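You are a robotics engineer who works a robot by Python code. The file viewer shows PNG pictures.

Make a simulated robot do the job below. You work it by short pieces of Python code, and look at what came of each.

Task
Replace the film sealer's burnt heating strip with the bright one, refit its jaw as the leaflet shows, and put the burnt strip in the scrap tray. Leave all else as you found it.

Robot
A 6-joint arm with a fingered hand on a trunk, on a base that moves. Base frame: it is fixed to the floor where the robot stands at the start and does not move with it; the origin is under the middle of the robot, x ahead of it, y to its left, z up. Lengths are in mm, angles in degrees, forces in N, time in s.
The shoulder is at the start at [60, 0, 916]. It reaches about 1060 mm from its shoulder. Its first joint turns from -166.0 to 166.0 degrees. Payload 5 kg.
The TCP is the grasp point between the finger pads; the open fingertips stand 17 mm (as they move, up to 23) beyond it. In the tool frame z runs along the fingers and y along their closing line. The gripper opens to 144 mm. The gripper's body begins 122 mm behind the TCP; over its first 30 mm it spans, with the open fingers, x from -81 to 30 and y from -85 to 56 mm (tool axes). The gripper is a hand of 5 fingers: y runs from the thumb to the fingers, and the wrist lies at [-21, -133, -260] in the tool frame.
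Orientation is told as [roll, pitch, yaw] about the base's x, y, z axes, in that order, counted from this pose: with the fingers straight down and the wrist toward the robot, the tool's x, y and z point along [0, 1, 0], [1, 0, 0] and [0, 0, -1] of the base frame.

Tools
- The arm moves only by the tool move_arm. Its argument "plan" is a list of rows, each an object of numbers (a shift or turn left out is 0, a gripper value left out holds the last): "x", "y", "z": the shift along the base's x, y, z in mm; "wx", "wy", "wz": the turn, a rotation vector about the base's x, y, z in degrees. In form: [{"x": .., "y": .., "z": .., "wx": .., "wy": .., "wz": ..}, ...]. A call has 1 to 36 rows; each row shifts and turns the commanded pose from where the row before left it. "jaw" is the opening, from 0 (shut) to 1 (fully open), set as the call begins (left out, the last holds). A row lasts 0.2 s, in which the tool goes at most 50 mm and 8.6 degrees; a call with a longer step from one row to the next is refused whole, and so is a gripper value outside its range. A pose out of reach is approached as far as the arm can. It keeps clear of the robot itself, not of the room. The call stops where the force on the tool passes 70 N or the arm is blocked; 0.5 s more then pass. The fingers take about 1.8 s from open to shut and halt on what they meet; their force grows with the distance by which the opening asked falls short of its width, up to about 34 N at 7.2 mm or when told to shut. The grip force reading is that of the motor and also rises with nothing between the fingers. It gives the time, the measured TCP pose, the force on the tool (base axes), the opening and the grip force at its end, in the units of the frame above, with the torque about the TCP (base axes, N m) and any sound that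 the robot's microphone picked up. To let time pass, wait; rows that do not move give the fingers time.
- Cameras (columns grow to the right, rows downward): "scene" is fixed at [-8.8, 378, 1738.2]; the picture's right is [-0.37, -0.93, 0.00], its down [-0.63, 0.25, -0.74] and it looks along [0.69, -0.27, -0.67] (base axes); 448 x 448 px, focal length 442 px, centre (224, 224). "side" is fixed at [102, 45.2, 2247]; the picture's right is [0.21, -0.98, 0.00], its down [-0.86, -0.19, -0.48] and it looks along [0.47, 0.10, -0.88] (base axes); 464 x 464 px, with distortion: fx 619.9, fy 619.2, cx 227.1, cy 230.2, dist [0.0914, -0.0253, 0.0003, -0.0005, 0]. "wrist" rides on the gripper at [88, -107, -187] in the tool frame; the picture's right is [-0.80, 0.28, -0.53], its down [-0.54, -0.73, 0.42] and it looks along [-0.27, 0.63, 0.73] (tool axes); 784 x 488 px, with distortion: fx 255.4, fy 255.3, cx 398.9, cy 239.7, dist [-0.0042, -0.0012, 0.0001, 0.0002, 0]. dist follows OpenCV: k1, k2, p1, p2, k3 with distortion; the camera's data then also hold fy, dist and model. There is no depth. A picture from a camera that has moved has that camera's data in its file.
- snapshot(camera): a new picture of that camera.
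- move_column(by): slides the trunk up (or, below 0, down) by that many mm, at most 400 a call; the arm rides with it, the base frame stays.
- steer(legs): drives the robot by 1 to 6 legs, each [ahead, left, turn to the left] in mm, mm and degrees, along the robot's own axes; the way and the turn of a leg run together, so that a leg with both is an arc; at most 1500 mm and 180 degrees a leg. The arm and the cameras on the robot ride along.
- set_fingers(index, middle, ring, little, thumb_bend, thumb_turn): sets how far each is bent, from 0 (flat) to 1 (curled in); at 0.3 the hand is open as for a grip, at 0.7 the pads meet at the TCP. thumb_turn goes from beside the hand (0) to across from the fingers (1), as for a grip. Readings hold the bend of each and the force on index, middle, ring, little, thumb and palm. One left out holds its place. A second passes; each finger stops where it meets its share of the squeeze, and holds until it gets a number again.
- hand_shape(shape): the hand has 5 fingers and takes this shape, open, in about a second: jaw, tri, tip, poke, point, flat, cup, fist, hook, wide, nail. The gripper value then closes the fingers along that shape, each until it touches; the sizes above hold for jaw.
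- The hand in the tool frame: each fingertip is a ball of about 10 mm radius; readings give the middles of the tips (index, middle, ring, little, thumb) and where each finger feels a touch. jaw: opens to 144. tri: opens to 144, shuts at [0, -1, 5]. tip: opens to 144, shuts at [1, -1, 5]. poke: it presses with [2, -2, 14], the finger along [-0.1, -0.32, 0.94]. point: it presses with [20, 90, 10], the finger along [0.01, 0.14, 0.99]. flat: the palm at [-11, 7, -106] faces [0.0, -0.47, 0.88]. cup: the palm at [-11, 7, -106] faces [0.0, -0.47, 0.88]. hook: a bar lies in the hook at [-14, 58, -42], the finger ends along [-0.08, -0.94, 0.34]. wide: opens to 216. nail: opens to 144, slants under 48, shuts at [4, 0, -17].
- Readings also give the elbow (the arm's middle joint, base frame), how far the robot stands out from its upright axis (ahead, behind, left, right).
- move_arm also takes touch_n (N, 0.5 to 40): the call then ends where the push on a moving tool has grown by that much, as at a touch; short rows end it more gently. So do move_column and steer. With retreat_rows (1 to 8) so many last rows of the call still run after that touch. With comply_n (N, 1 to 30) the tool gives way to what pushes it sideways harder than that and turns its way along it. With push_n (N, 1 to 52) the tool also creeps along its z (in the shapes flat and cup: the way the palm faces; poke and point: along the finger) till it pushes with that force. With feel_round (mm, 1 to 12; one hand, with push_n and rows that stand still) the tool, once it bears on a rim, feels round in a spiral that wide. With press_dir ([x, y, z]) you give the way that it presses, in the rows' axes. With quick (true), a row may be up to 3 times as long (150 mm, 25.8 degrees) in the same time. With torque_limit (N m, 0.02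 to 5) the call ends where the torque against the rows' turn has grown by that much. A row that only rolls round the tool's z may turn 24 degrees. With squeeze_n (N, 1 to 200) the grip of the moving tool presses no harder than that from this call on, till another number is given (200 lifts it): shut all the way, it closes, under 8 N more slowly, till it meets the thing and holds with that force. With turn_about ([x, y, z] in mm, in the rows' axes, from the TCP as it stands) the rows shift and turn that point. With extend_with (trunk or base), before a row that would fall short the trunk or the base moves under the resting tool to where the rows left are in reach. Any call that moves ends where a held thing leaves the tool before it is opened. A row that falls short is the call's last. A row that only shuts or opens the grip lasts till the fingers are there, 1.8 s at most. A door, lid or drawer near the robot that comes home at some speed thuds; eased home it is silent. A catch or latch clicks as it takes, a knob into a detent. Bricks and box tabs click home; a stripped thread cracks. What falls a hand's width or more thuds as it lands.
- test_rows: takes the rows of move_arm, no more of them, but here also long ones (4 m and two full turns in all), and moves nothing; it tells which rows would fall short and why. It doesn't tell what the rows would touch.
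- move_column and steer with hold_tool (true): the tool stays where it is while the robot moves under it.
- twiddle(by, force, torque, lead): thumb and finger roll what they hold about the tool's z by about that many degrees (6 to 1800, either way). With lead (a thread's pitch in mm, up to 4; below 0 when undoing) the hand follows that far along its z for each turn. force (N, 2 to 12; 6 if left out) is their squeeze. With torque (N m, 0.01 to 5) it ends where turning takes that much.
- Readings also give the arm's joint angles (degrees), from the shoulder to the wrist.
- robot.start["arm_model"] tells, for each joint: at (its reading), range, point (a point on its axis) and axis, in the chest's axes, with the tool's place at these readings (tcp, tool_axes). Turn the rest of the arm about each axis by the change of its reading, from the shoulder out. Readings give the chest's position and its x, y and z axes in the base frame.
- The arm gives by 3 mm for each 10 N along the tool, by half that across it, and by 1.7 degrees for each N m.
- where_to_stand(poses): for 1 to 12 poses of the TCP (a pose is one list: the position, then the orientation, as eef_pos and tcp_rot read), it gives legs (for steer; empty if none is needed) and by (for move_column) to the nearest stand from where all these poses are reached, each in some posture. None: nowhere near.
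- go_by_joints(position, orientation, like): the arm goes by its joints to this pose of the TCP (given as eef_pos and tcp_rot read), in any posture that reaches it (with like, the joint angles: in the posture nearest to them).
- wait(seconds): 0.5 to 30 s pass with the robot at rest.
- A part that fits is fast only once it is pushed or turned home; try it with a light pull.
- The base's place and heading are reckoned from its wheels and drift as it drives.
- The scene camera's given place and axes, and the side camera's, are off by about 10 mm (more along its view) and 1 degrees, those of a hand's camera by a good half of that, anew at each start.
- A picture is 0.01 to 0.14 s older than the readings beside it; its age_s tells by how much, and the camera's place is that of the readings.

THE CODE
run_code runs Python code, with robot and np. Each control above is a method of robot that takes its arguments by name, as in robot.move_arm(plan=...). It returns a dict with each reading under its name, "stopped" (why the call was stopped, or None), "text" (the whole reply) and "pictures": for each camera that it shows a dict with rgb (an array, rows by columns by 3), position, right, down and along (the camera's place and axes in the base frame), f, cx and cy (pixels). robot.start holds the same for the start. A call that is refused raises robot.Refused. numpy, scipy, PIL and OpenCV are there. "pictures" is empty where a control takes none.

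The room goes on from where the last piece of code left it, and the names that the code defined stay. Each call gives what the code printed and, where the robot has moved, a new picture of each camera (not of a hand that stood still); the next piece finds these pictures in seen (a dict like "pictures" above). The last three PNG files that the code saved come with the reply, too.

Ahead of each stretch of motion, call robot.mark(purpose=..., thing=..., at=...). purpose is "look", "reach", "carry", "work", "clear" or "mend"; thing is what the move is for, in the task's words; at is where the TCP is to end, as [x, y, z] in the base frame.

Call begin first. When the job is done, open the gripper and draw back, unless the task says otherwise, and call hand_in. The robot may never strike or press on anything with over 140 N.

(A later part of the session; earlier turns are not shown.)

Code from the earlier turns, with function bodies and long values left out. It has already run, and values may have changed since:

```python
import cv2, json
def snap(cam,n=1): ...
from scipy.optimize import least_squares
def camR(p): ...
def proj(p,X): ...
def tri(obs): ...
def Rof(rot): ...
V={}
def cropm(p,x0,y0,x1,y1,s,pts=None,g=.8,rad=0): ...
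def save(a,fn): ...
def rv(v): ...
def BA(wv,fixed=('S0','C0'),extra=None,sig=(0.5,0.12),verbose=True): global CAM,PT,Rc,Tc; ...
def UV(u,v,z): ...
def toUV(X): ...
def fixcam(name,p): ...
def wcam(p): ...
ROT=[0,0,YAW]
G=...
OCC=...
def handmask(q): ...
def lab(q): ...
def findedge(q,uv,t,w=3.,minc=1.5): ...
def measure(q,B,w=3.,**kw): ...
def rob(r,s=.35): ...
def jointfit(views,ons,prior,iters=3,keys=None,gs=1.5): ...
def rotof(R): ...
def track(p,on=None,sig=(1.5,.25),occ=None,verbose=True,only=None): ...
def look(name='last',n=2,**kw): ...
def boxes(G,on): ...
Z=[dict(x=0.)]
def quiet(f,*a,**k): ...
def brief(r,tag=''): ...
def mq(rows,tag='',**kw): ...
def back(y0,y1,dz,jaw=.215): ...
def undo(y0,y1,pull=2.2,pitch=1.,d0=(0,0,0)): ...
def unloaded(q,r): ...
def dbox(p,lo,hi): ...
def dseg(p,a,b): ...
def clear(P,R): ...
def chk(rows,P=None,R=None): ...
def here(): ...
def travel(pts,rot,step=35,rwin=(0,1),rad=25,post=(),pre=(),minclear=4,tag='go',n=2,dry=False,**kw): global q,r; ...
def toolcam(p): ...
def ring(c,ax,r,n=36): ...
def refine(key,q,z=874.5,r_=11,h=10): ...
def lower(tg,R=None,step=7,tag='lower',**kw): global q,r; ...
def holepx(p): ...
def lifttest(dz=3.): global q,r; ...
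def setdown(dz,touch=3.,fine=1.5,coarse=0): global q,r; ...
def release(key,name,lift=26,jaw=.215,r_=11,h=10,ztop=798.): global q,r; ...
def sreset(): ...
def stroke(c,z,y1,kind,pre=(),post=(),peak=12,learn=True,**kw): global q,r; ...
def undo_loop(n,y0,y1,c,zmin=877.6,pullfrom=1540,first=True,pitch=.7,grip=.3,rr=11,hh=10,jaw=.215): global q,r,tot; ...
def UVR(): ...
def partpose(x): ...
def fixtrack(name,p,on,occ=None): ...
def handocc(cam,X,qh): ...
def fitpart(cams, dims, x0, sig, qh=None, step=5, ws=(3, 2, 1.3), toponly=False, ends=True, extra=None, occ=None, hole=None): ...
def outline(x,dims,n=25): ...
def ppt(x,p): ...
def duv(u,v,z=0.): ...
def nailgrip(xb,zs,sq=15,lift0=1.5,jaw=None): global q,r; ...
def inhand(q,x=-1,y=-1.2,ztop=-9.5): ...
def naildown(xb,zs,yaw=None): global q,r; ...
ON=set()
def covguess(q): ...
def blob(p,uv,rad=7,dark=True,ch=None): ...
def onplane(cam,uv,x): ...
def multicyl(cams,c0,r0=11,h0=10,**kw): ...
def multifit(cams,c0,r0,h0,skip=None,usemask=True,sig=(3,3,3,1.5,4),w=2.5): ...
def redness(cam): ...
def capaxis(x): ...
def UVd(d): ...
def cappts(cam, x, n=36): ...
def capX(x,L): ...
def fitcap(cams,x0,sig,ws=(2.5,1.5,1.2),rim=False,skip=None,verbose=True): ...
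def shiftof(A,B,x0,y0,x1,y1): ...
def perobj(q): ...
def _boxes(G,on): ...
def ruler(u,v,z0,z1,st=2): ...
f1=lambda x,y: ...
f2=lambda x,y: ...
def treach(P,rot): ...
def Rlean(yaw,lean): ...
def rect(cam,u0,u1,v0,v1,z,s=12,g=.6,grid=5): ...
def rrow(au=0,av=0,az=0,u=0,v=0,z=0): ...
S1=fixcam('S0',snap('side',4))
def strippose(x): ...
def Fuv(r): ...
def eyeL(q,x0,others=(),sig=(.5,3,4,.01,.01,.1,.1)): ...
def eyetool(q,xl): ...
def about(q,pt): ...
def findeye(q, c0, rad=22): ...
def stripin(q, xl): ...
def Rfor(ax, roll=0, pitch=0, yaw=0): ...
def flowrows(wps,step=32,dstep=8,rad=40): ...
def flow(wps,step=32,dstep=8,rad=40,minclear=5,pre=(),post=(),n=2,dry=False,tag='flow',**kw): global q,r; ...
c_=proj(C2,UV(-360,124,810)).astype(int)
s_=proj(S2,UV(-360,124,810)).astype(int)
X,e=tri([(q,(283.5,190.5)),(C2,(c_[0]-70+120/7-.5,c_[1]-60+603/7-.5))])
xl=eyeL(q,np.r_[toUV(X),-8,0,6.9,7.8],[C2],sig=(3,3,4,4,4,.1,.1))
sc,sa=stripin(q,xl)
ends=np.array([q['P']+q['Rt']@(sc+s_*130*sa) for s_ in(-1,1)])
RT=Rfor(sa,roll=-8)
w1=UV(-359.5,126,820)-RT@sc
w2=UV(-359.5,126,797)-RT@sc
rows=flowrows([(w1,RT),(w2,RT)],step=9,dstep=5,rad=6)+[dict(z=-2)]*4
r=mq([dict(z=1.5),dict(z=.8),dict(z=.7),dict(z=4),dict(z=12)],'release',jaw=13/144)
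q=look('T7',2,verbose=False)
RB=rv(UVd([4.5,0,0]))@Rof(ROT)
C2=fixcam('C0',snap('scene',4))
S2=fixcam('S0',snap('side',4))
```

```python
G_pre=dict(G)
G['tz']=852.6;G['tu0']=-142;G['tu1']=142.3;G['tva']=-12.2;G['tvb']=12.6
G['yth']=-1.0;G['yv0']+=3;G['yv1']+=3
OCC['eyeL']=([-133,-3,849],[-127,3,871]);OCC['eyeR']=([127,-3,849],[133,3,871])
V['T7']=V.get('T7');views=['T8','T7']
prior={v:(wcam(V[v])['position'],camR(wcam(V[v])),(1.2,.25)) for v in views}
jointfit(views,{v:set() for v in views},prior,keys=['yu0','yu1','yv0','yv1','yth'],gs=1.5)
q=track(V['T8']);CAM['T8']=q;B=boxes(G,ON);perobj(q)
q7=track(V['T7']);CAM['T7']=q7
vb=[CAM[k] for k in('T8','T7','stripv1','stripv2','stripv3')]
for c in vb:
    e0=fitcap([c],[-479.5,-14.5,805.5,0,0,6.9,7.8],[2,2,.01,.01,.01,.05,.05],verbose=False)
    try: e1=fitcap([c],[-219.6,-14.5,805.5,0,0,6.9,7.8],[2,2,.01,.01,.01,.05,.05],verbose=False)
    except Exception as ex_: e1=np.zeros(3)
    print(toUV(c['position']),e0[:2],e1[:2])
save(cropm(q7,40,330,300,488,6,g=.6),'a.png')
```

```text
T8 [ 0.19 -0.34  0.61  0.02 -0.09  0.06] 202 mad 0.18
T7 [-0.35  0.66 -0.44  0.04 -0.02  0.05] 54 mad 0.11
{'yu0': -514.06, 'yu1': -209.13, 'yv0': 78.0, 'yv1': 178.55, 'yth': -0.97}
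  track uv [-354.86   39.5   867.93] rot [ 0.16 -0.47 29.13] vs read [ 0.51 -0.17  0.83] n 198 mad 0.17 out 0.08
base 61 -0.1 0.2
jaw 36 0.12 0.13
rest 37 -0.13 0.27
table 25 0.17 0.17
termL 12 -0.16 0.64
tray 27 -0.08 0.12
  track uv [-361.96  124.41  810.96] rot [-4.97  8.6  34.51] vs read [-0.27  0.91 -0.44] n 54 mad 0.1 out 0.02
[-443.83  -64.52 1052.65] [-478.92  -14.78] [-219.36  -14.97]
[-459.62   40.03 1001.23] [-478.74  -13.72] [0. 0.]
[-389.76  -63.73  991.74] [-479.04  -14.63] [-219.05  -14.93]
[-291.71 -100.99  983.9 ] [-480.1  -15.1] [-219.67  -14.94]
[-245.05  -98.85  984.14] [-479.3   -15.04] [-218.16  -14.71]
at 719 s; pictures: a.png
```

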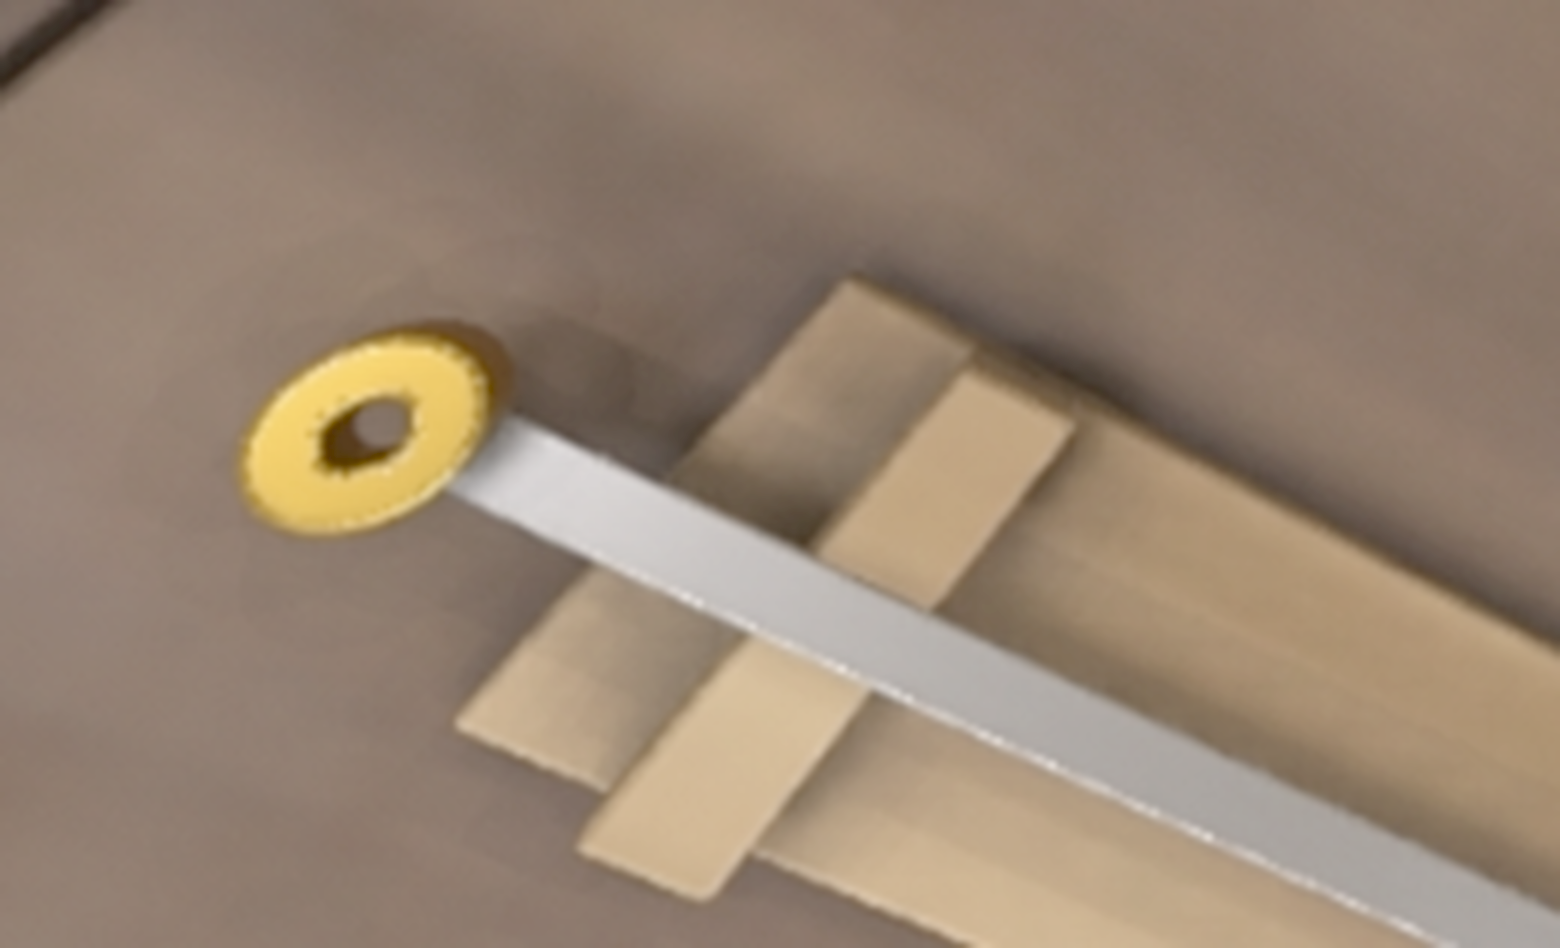

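```python
G.update(k0a=-445.,k0b=-433.,k1a=-266.,k1b=-254.,kz=797.,kv0=-34.3,kv1=5.3,sv0=-17.6,sv1=-11.6,sz=798.3,s2th=0.)
___boxes=_boxes
def _boxes(G,on):
    B=___boxes(G,on)
    if 'rp' in on:
        B['k0']=([G['k0a'],G['kv0'],G['rpz']],[G['k0b'],G['kv1'],G['kz']],G['rth'],(-350,-15))
        B['k1']=([G['k1a'],G['kv0'],G['rpz']],[G['k1b'],G['kv1'],G['kz']],G['rth'],(-350,-15))
        B['strip']=([-468,G['sv0'],G['kz']],[-231,G['sv1'],G['sz']],G['s2th'],(-350,-15))
    if 'oldtray' in on: B.pop('tray')
    return B
OCCsave=dict(OCC)
for k in('blk1','blk2','spare'): OCC.pop(k)
OCC['e0']=([-488,-23,795],[-471,-6,807]);OCC['e1']=([-228,-23,795],[-211,-6,807])
views=['T8','T7','stripv1','stripv2','stripv3']
prior={v:(CAM[v]['position'],camR(CAM[v]),(.8,.15)) for v in views}
ons={v:({'rp'} if v[0]=='T' else {'rp','oldtray'}) for v in views}
jointfit(views,ons,prior,keys=['k0a','k0b','k1a','k1b','kz','kv0','kv1','sv0','sv1','sz','s2th','rpz','ru0','ru1','rv0','rv1'],gs=2)
vb=[CAM[k] for k in views]
e0=fitcap(vb,[-479.5,-14.5,805.5,0,0,6.9,7.8],[2,2,2,.01,.01,.3,.5]);e1=fitcap([vb[0]]+vb[2:],[-219.5,-14.5,805.5,0,0,6.9,7.8],[2,2,2,.01,.01,.3,.5])
c=CAM['T7'];pts=np.vstack([m[2] for m in measure(c,boxes(G,{'rp'}),w=1.5)])
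save(cropm(c,40,330,300,488,6,pts,g=.6),'a.png')
OCC.clear();OCC.update(OCCsave)
```

```text
T8 [ 0.12 -0.14  0.19  0.    0.03  0.  ] 303 mad 0.15
T7 [-0.05  0.06  0.05 -0.    0.01 -0.01] 93 mad 0.16
stripv1 [-0.03 -0.32 -0.24  0.02 -0.02  0.01] 205 mad 0.14
stripv2 [ 0.23 -0.66 -0.38 -0.05 -0.07 -0.05] 169 mad 0.09
stripv3 [-0.54  0.16 -0.65  0.   -0.1  -0.06] 180 mad 0.08
{'k0a': -444.67, 'k0b': -433.47, 'k1a': -264.36, 'k1b': -252.95, 'kz': 796.5, 'kv0': -35.6, 'kv1': 5.0, 'sv0': -17.66, 'sv1': -11.43, 'sz': 797.03, 's2th': -0.04, 'rpz': 785.03, 'ru0': -459.0, 'ru1': -238.63, 'rv0': -34.44, 'rv1': 5.24}
  cap [-479.1   -14.65  804.9    -0.      0.      6.72    7.96] [(39, np.float64(0.13)), (29, np.float64(0.36)), (44, np.float64(0.16)), (48, np.float64(0.22)), (46, np.float64(0.25))]
  cap [-218.39  -14.74  804.44    0.      0.      6.92    7.09] [(42, np.float64(0.11)), (45, np.float64(0.12)), (41, np.float64(0.17)), (37, np.float64(0.17))]
at 719 s; pictures: a.png
```

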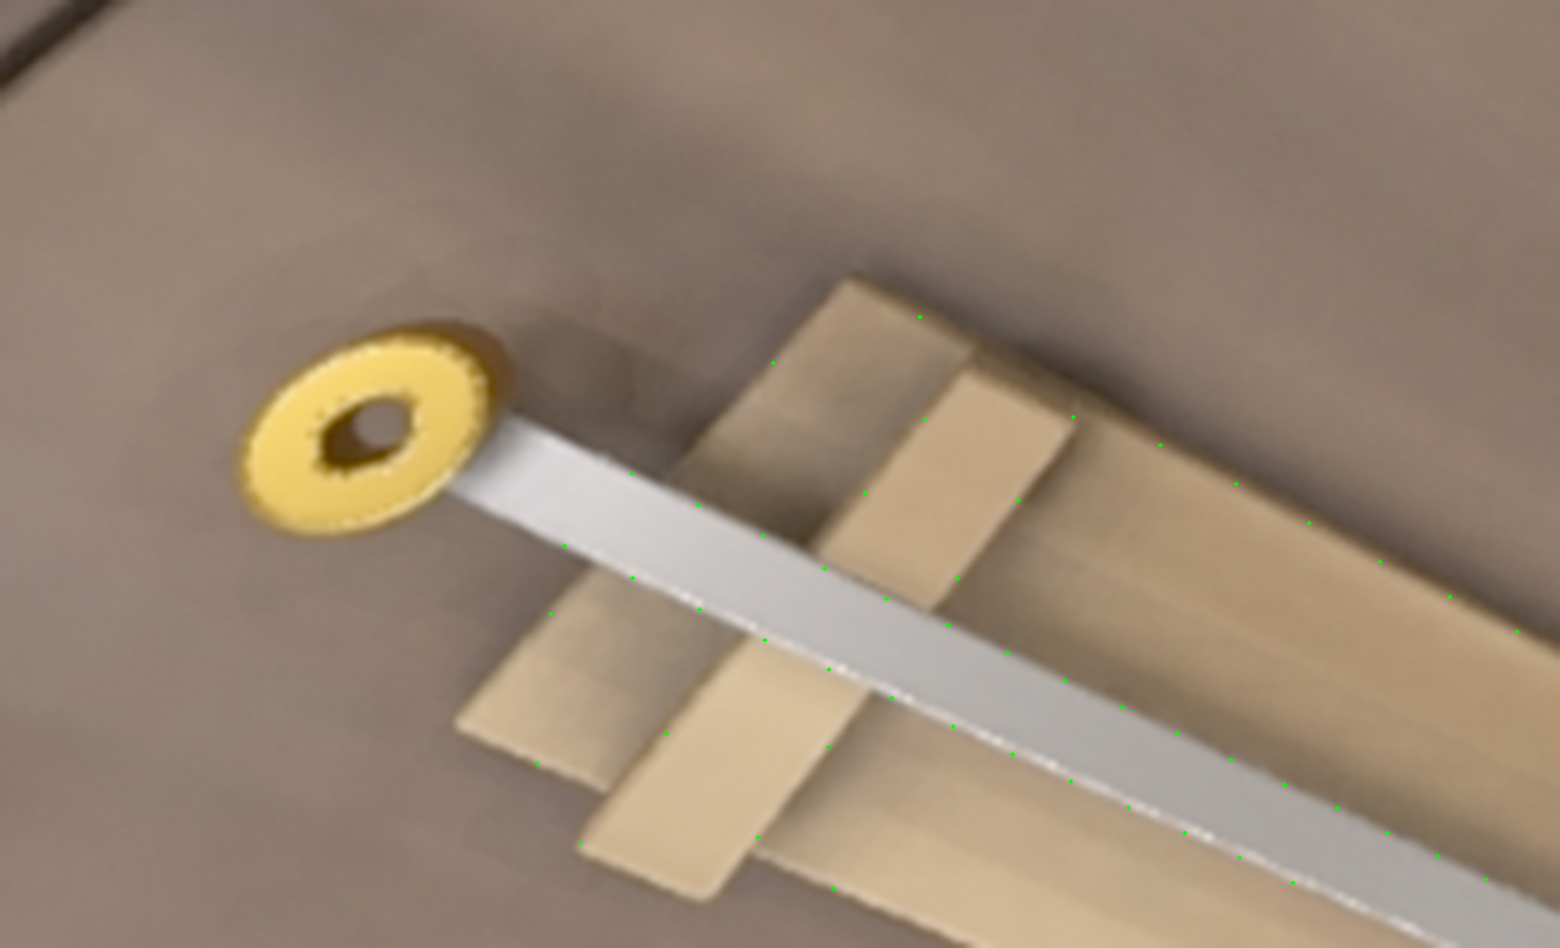

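```python
G['rth']=G['rth'];SB=np.array([-348.8,-14.55,797.])
r=robot.hand_shape(shape='tri');q=look(verbose=False)
TP=np.array([-1.5,-.7,4.9])
tgb=UV(*SB)-RB@TP
robot.mark(purpose='reach',thing='bright heating strip',at=tgb.tolist())
flow([(tgb+UVd([0,0,52]),RB),(tgb+[0,0,20],RB)],step=14,rad=20,jaw=16/144,post=Z*2,n=3)
print(r['fingertips'],r['opening'])
save(cropm(q,300,220,500,380,6,g=.6),'a.png')
```

```text
rows 10 clear {}
flow t 723.3 uv [-351.77  -14.4   823.  ] [0.3, -4.2, 29.2] F [-0.09 -0.14 -0.33] M [0.0, 0.03, 0.0] open 15.3 None []
  track uv [-350.68  -14.83  823.36] rot [ 0.22 -4.26 29.27] vs read [ 0.16 -1.16  0.36] n 149 mad 0.1 out 0.08
      err uv [-0.38 -0.59  1.42]
[[12.3, 18.1, 5.4], [-11.7, 18.6, 5.3], [-36.2, -11.1, -77.8], [-52.3, -12.2, -87.9], [0.3, -20.0, 4.3]] 15.3
at 723 s; pictures: scene, wrist, side, a.png
```

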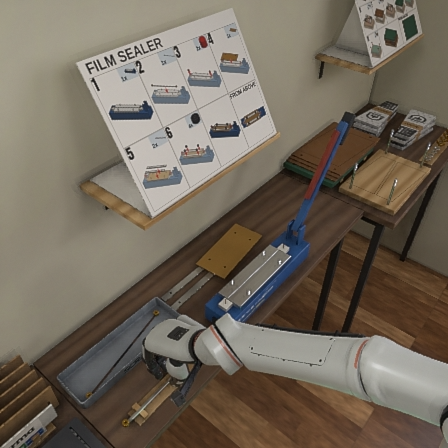

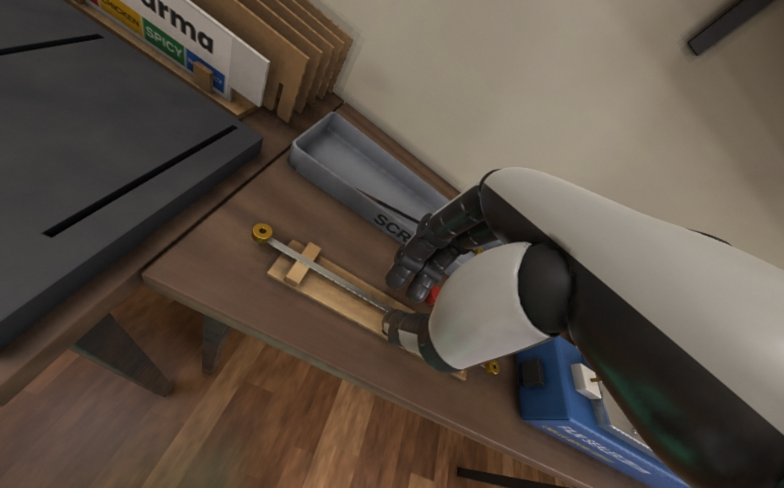

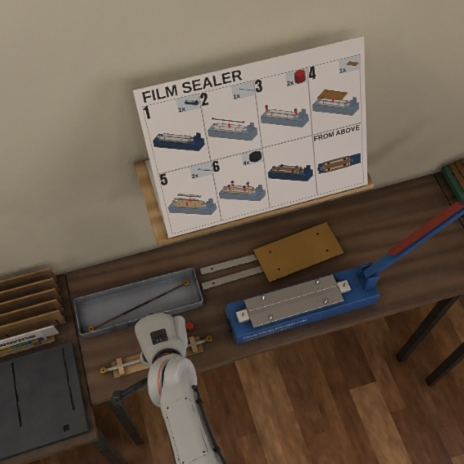

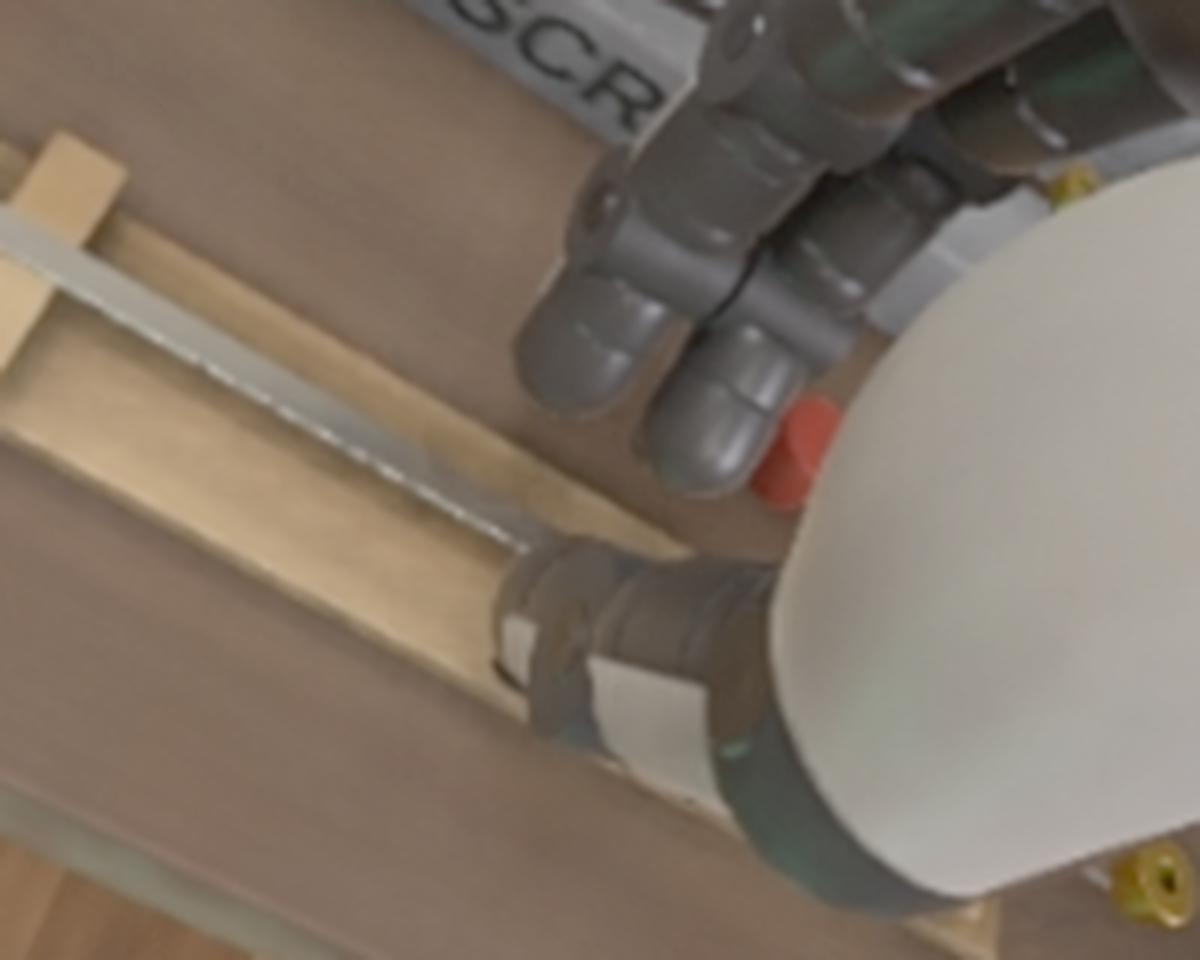

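```python
RB=rv(UVd([3.5,0,0]))@Rof(ROT);TP=np.array([.3,-.8,4.8])
e0=fitcap([q],[-479,-14.6,804.7,0,0,6.9,7.8],[2,2,.01,.01,.01,.05,.05]);e1=fitcap([q],[-218.7,-14.6,804.7,0,0,6.9,7.8],[2,2,.01,.01,.01,.05,.05],skip=lambda c,uv:uv[0]<489 or uv[1]<361)
tgb=UV(*SB)-RB@TP
lower(tgb,RB,step=7,touch_n=2.5);q=look('S1',4)
print(toUV(q['P']+q['Rt']@TP),toUV(q['P']+np.array(r['fingertips'])[[0,1,4]]@q['Rt'].T))
e0=fitcap([q],[-479,-14.6,804.7,0,0,6.9,7.8],[2,2,.01,.01,.01,.05,.05]);e1=fitcap([q],[-218.7,-14.6,804.7,0,0,6.9,7.8],[2,2,.01,.01,.01,.05,.05])
save(cropm(q,220,190,540,400,5,np.vstack([proj(q,capX(e_,cappts(q,e_))[0]) for e_ in(e0,e1)]),g=.6),'a.png')
```

```text
cap [-479.12  -14.59  804.7     0.     -0.      6.86    7.8 ] [(39, np.float64(0.07))]
  cap [-217.18  -14.97  804.7     0.     -0.      6.9     7.8 ] [(19, np.float64(0.15))]
lower t 725.3 uv [-348.91  -13.59  801.5 ] [-0.1, -3.8, 29.2] F [-0.7 -0.4  1.1] M [0.02, 0.03, 0.04] open 15.0 stopped in row 5: the force on the tool changed by as much as was asked; the commanded pose now lies on the row's line, as far along as the tool got ["stopped in row 5: the force on the tool changed by as much as was asked; the commanded pose now lies on the row's line, as far along as the tool got"]
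      err [ 0.01 -0.35  0.85]
  track uv [-348.19  -14.21  802.68] rot [-0.15 -3.84 29.26] vs read [-0.18 -0.93  1.18] n 131 mad 0.11 out 0.08
[-348.48  -14.68  797.84] [[-360.48    4.21  798.47]
 [-336.48    4.71  798.67]
 [-347.67  -32.43  796.45]]
  cap [-479.28  -14.6   804.7     0.      0.      6.86    7.79] [(43, np.float64(0.11))]
  cap [-217.52  -13.69  804.7    -0.     -0.      6.92    7.8 ] [(40, np.float64(0.44))]
at 725 s; pictures: scene, wrist, side, a.png
```

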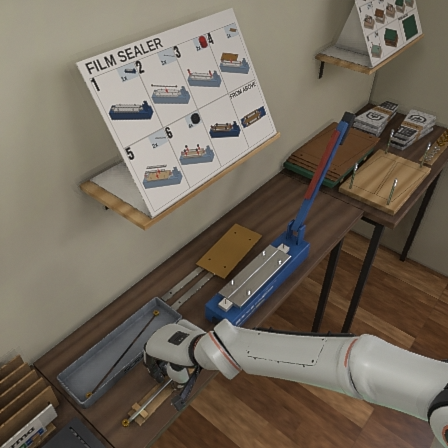

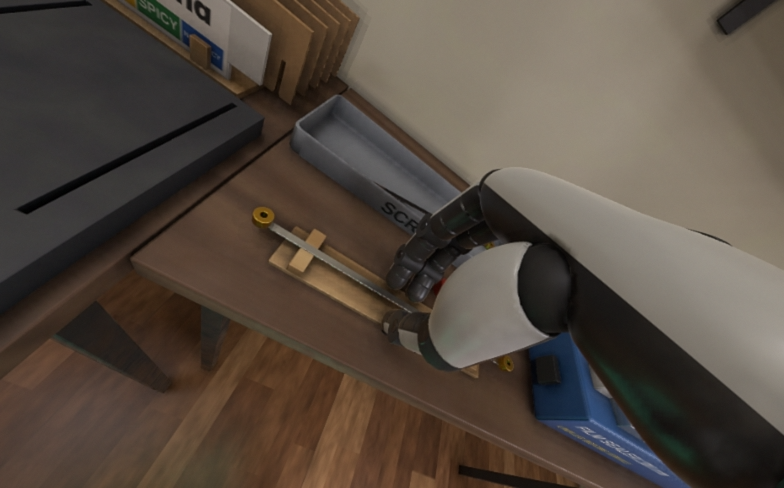

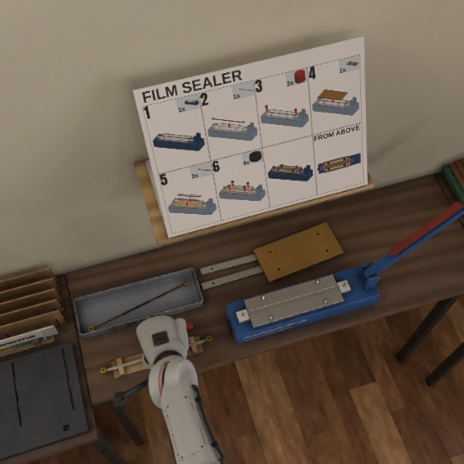

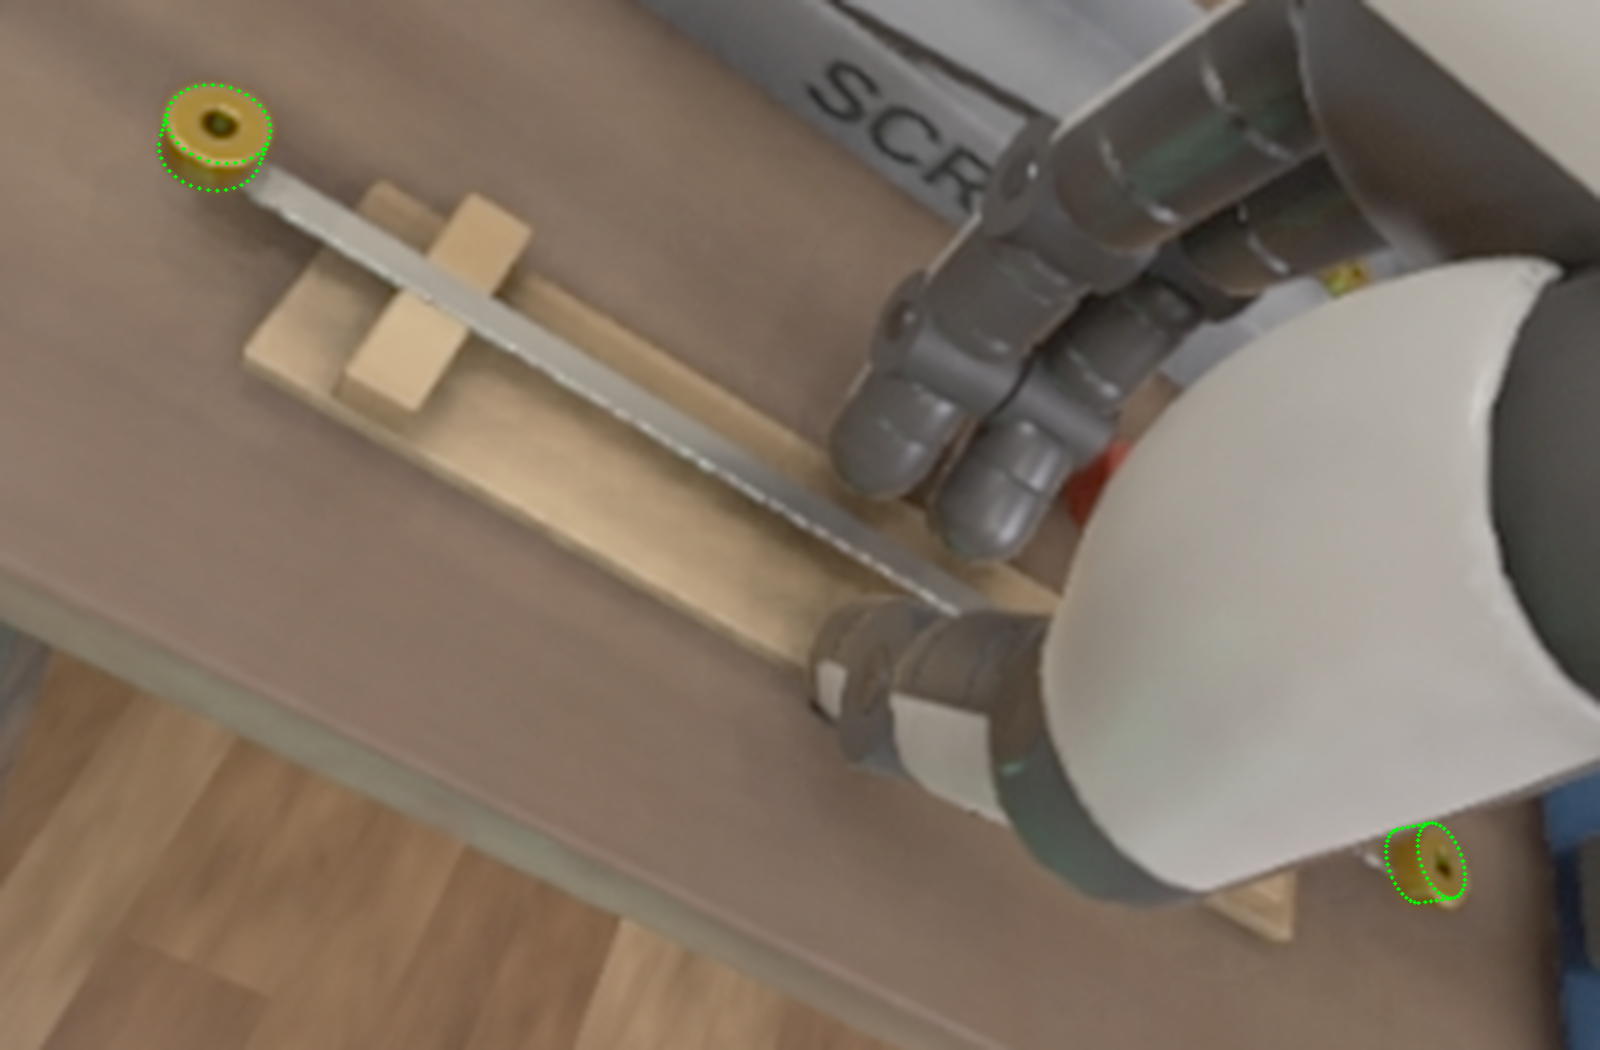

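```python
print(r.get('touch'),r['finger forces'])
r=mq([dict(z=.3)]+Z*3,'shut',jaw=0,squeeze_n=7);q=look('S2',4)
print(r['fingertips'],r['finger forces'],r.get('touch'))
save(cropm(q,220,190,540,400,5,g=.6),'a.png')
```

```text
[None, None, None, None, [-4.4, -20.8, 16.5]] [0.1, 0.0, 0.0, 0.0, 1.2, 0.1]
shut t 727.4 uv [-347.26  -14.74  801.1 ] [-0.1, -3.4, 29.0] F [-3.17 -2.83 -0.07] M [-0.06, 0.07, -0.03] open 5.8 None []
  track uv [-348.25  -15.78  802.03] rot [-0.08 -3.42 29.15] vs read [-1.38  0.35  0.93] n 137 mad 0.09 out 0.07
[[11.5, 7.9, 3.6], [-13.7, 7.5, 3.8], [-35.2, -7.2, -93.2], [-52.0, -7.3, -100.4], [0.2, -18.2, 3.6]] [0.9, 1.0, 0.0, 0.0, 6.8, 0.1] [[12.0, -1.3, 3.8], [-13.1, -1.9, 4.1], None, None, [-6.2, -15.8, 11.7]]
at 727 s; pictures: scene, wrist, side, a.png
```

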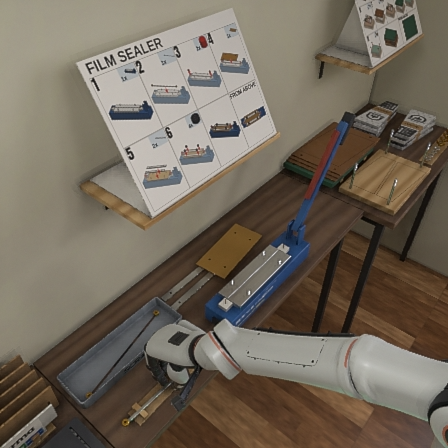

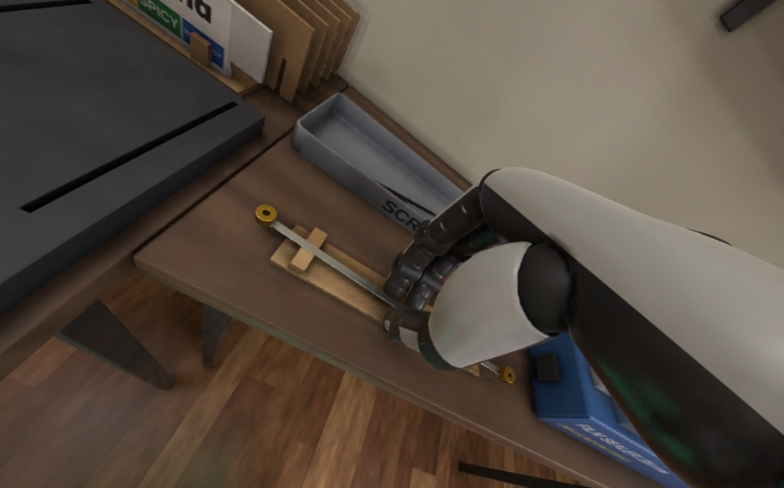

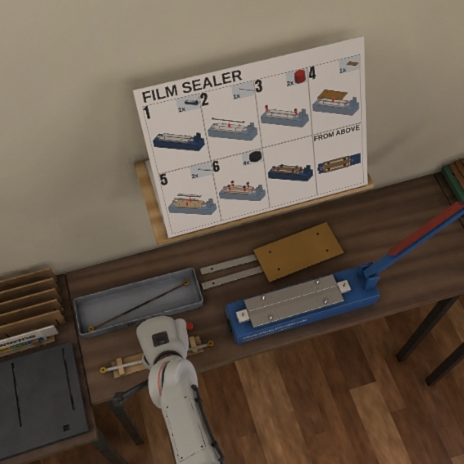

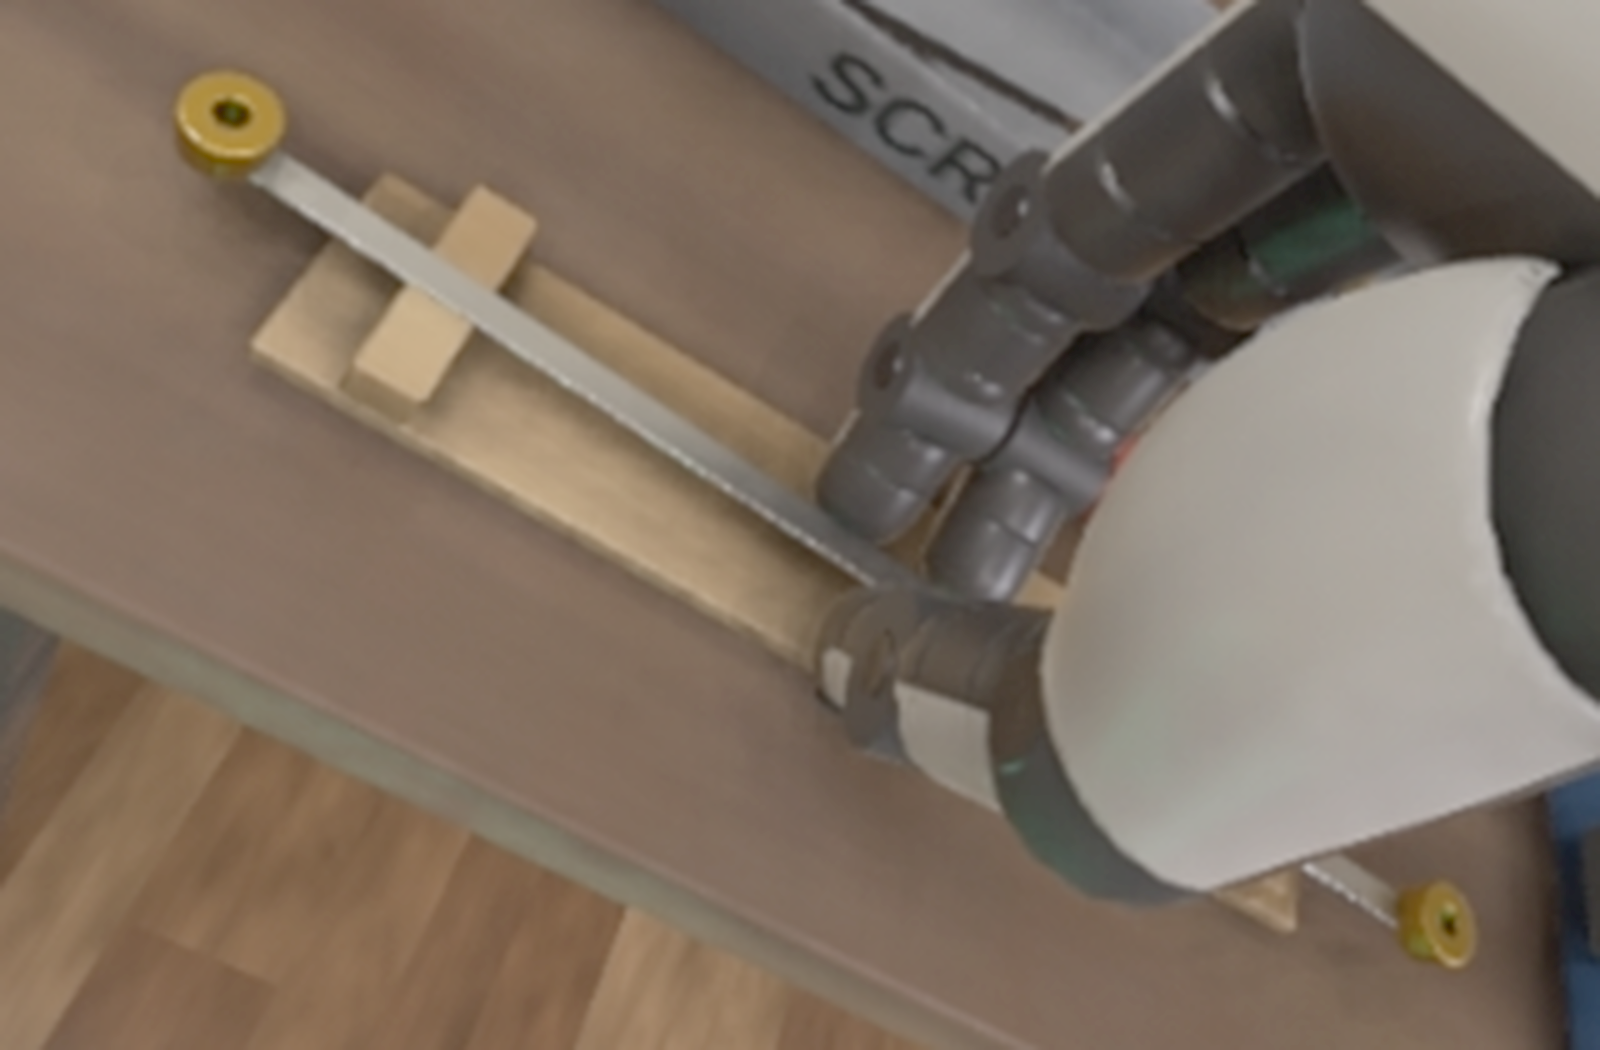

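```python
def UVR_(x): return rv(UVd([0,0,x[5]]))@rv(UVd([0,x[4],0]))@rv(UVd([x[3],0,0]))
BU=np.array([UVd([1,0,0]),UVd([0,1,0]),[0,0,1]]).T
def sframe(x): return UV(*x[:3]),UVR_(x)@BU     # origin: middle of the strip's underside
def eyex(x,s_):
    c,R=sframe(x);top=c+R@np.array([s_*130.,0,7.9]);a=R[:,2]@BU;return np.r_[toUV(top),np.degrees(-np.arcsin(a[1])),np.degrees(np.arcsin(a[0])),6.85,7.8]
def fitstrip(cams,x0,sig,ws=(3.5,2,1.3),qh=None,extra=None,verbose=True,hole=True):
    x=np.array(x0,float);x0=x.copy();sig=np.array(sig,float)
    for w_ in ws:
        obs=[];c,R=sframe(x)
        for cam in cams:
            wr=cam['rgb'].shape[1]==784;Pl=[];Tl=[];wt=[]
            for s_ in(-1,1):
                ex_=eyex(x,s_);L=cappts(cam,ex_,28);X,T=capX(ex_,L);uv=proj(cam,X);hull=cv2.convexHull(uv.astype(np.float32))
                for i in range(len(L)):
                    if cv2.pointPolygonTest(hull,tuple(map(float,uv[i])),True)<.3*(1 if wr else .4):
                        pl=(X[i]-c)@R
                        if abs(pl[1])<4 and abs(pl[0])<127 and pl[2]<3: continue
                        Pl.append(pl);Tl.append(T[i]@R);wt.append(1 if wr else .6)
                if wr and hole:
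                    for a in np.arange(0,6.28,.6): Pl.append([s_*130+2.5*np.cos(a),2.5*np.sin(a),7.7]);Tl.append([-np.sin(a),np.cos(a),0]);wt.append(.6)
            if wr:
                for t in np.arange(-118,119,8.):
                    Pl+= [[t,3,1.],[t,-3,0]];Tl+=[[1,0,0]]*2;wt+=[.6,.6]
            Pl=np.array(Pl);Tl=np.array(Tl);wt=np.array(wt);X=c+Pl@R.T;uv=proj(cam,X);t=proj(cam,X+.1*Tl@R.T)-uv;t/=np.linalg.norm(t,axis=1)[:,None]
            H,Wd=cam['rgb'].shape[:2];ok=(uv[:,0]>7)&(uv[:,0]<Wd-8)&(uv[:,1]>7)&(uv[:,1]<H-8)
            if wr:
                hk=handmask(cam);hk=cv2.erode(hk,np.ones((7,7),np.uint8)) if False else hk;hk[362:390,484:530]=0
                ok[ok]&=hk[uv[ok,1].astype(int),uv[ok,0].astype(int)]==0
            elif qh is not None: ok&=~handocc(cam,X,qh)
            mm=[(i,findedge(cam,uv[i],t[i],w_ if wr else min(w_,1.3))) for i in np.where(ok)[0]];mm=[(i,e) for i,e in mm if e]
            if mm: I=[m[0] for m in mm];obs.append((cam,Pl[I],np.array([m[1][0] for m in mm]),np.array([m[1][1] for m in mm]),wt[I]))
        def res(x):
            c,R=sframe(x);return [((proj(cam,c+P@R.T).reshape(-1,2)-U)*N).sum(1) for cam,P,U,N,w2_ in obs]
        f=lambda x:np.concatenate([rob(e,.6 if w_>2.5 else .3)*.6*o[4] for e,o in zip(res(x),obs)]+[(x-x0)/sig]+([extra(x)] if extra else []))
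        x=least_squares(f,x,method='lm',x_scale=sig).x
    fitstrip.obs=obs
    if verbose:
        c,R=sframe(x);print('  strip',x,'L',toUV(c-130*R[:,0]),'R',toUV(c+130*R[:,0]),[(len(e),np.median(np.abs(e)).round(2)) for e in res(x)])
    return x
def drawstrip(cam,x):
    return np.vstack([proj(cam,capX(eyex(x,s_),cappts(cam,eyex(x,s_),24))[0]) for s_ in(-1,1)])
xs1=fitstrip([CAM['S1']],[-348.6,-14.6,797,0,0,0],[2,2,2,5,1,1])
xs=fitstrip([q],[-348.3,-18,797.5,12,0,-1.3],[2,3,2,15,1,2])
xs=fitstrip([q],xs,[2,3,2,15,1,2])
save(np.hstack([cropm(q,235,185,305,245,10,drawstrip(q,xs),g=.6),cropm(q,470,345,540,405,10,drawstrip(q,xs),g=.6)]),'a.png')
c,R=sframe(xs);print('in tool',(c-q['P'])@q['Rt'])
```

```text
strip [-349.26  -15.09  797.62   -0.17   -0.48   -0.27] L [-479.25  -14.48  796.53] R [-219.27  -15.7   798.7 ] [(93, np.float64(0.13))]
  strip [-349.12  -18.03  796.53    0.73    0.06   -2.1 ] L [-479.03  -13.26  796.66] R [-219.2   -22.79  796.41] [(92, np.float64(0.24))]
  strip [-349.24  -18.01  796.03    0.09    0.09   -2.2 ] L [-479.14  -13.03  796.24] R [-219.34  -22.99  795.83] [(95, np.float64(0.25))]
in tool [ 1.   -2.59  5.85]
at 727 s; pictures: a.png
```

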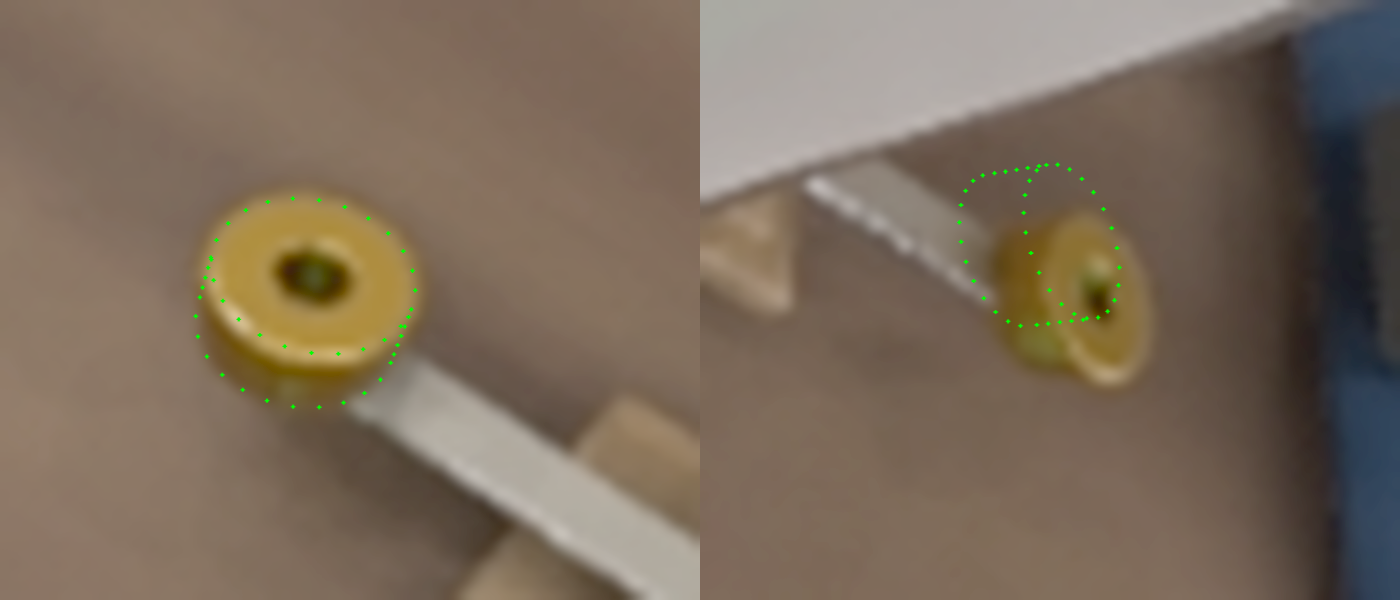

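```python
def initstrip(q,pl,pr,x0,sig=(3,6,4,8,4,5)):
    x0=np.array(x0,float)
    def f(x):
        c,R=sframe(x);return np.r_[(proj(q,c+R@[-130,0,7.9])-pl)*2,(proj(q,c+R@[130,0,7.9])-pr)*2,(x-x0)/np.array(sig)]
    return least_squares(f,x0,method='lm').x
x0=initstrip(q,(266,212.3),(509.5,374.2),[-348.3,-20,797.5,10,0,-2]);print(x0)
xs=fitstrip([q],x0,[2,3,3,15,2,2],ws=(2.5,1.8,1.3,1.3))
save(np.hstack([cropm(q,235,185,305,245,10,drawstrip(q,xs),g=.6),cropm(q,470,345,540,405,10,drawstrip(q,xs),g=.6)]),'a.png')
c,R=sframe(xs);print('in tool',(c-q['P'])@q['Rt'])
```

```text
[-348.73  -20.04  798.36    9.95   -0.18   -3.12]
  strip [-349.07  -20.73  797.98    3.85   -0.46   -3.33] L [-478.85  -13.18  796.94] R [-219.29  -28.28  799.03] [(117, np.float64(0.12))]
in tool [ 0.82 -5.19  3.75]
at 727 s; pictures: a.png
```

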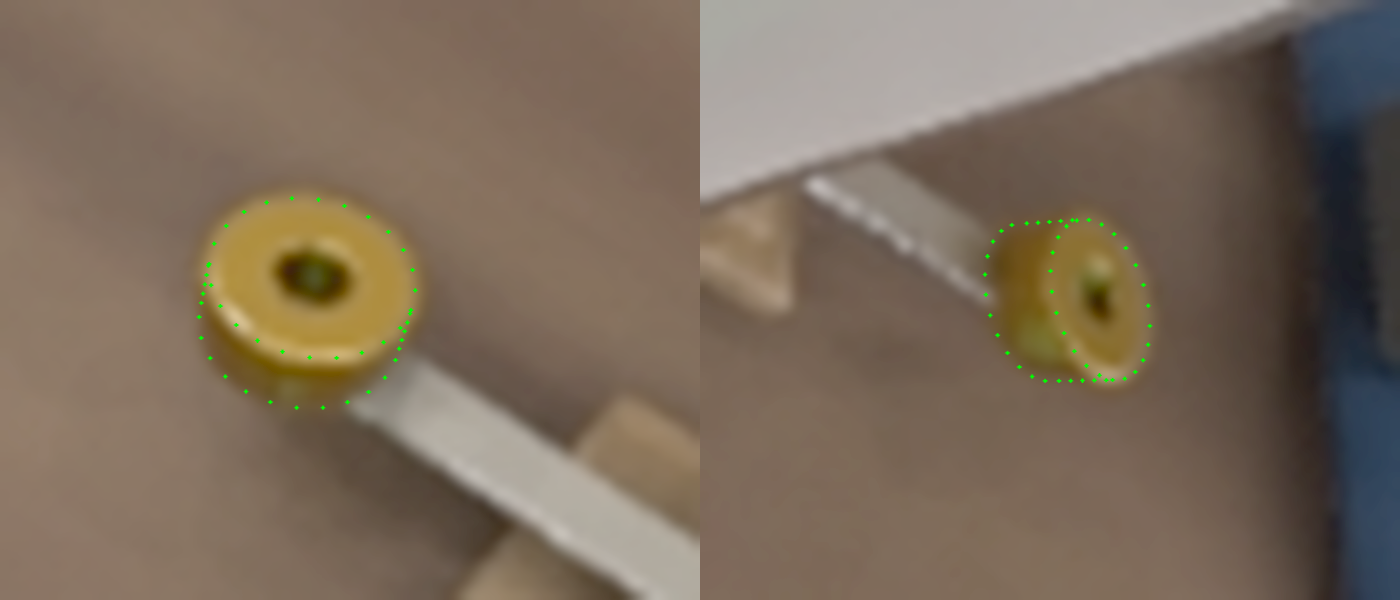

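```python
robot.mark(purpose='carry',thing='bright heating strip',at=UV(0,0,870).tolist())
r=mq([dict(z=.8),dict(z=.8),dict(z=1.4)]+Z*2,'lift');q=look('S3',4)
print(r['fingertips'],r['finger forces'],r.get('touch'))
save(cropm(q,220,180,540,400,5,g=.6),'a.png')
```

```text
lift t 728.6 uv [-349.51  -12.    803.6 ] [0.0, -3.5, 29.2] F [-0.05  0.05  0.14] M [-0.03, 0.02, 0.0] open 6.5 None []
  track uv [-348.17  -13.5   805.63] rot [-0.18 -3.67 29.25] vs read [-0.66 -1.9   2.03] n 135 mad 0.11 out 0.08
[[10.8, 7.1, 4.8], [-13.7, 7.5, 3.8], [-35.9, -6.0, -92.8], [-52.0, -7.3, -100.4], [0.9, -15.2, 3.3]] [2.4, 2.3, 0.0, 0.0, 4.7, 0.1] [[11.9, 0.5, 3.8], [-12.9, -1.2, 3.6], None, None, [0.5, -6.5, 4.1]]
at 729 s; pictures: scene, wrist, side, a.png
```

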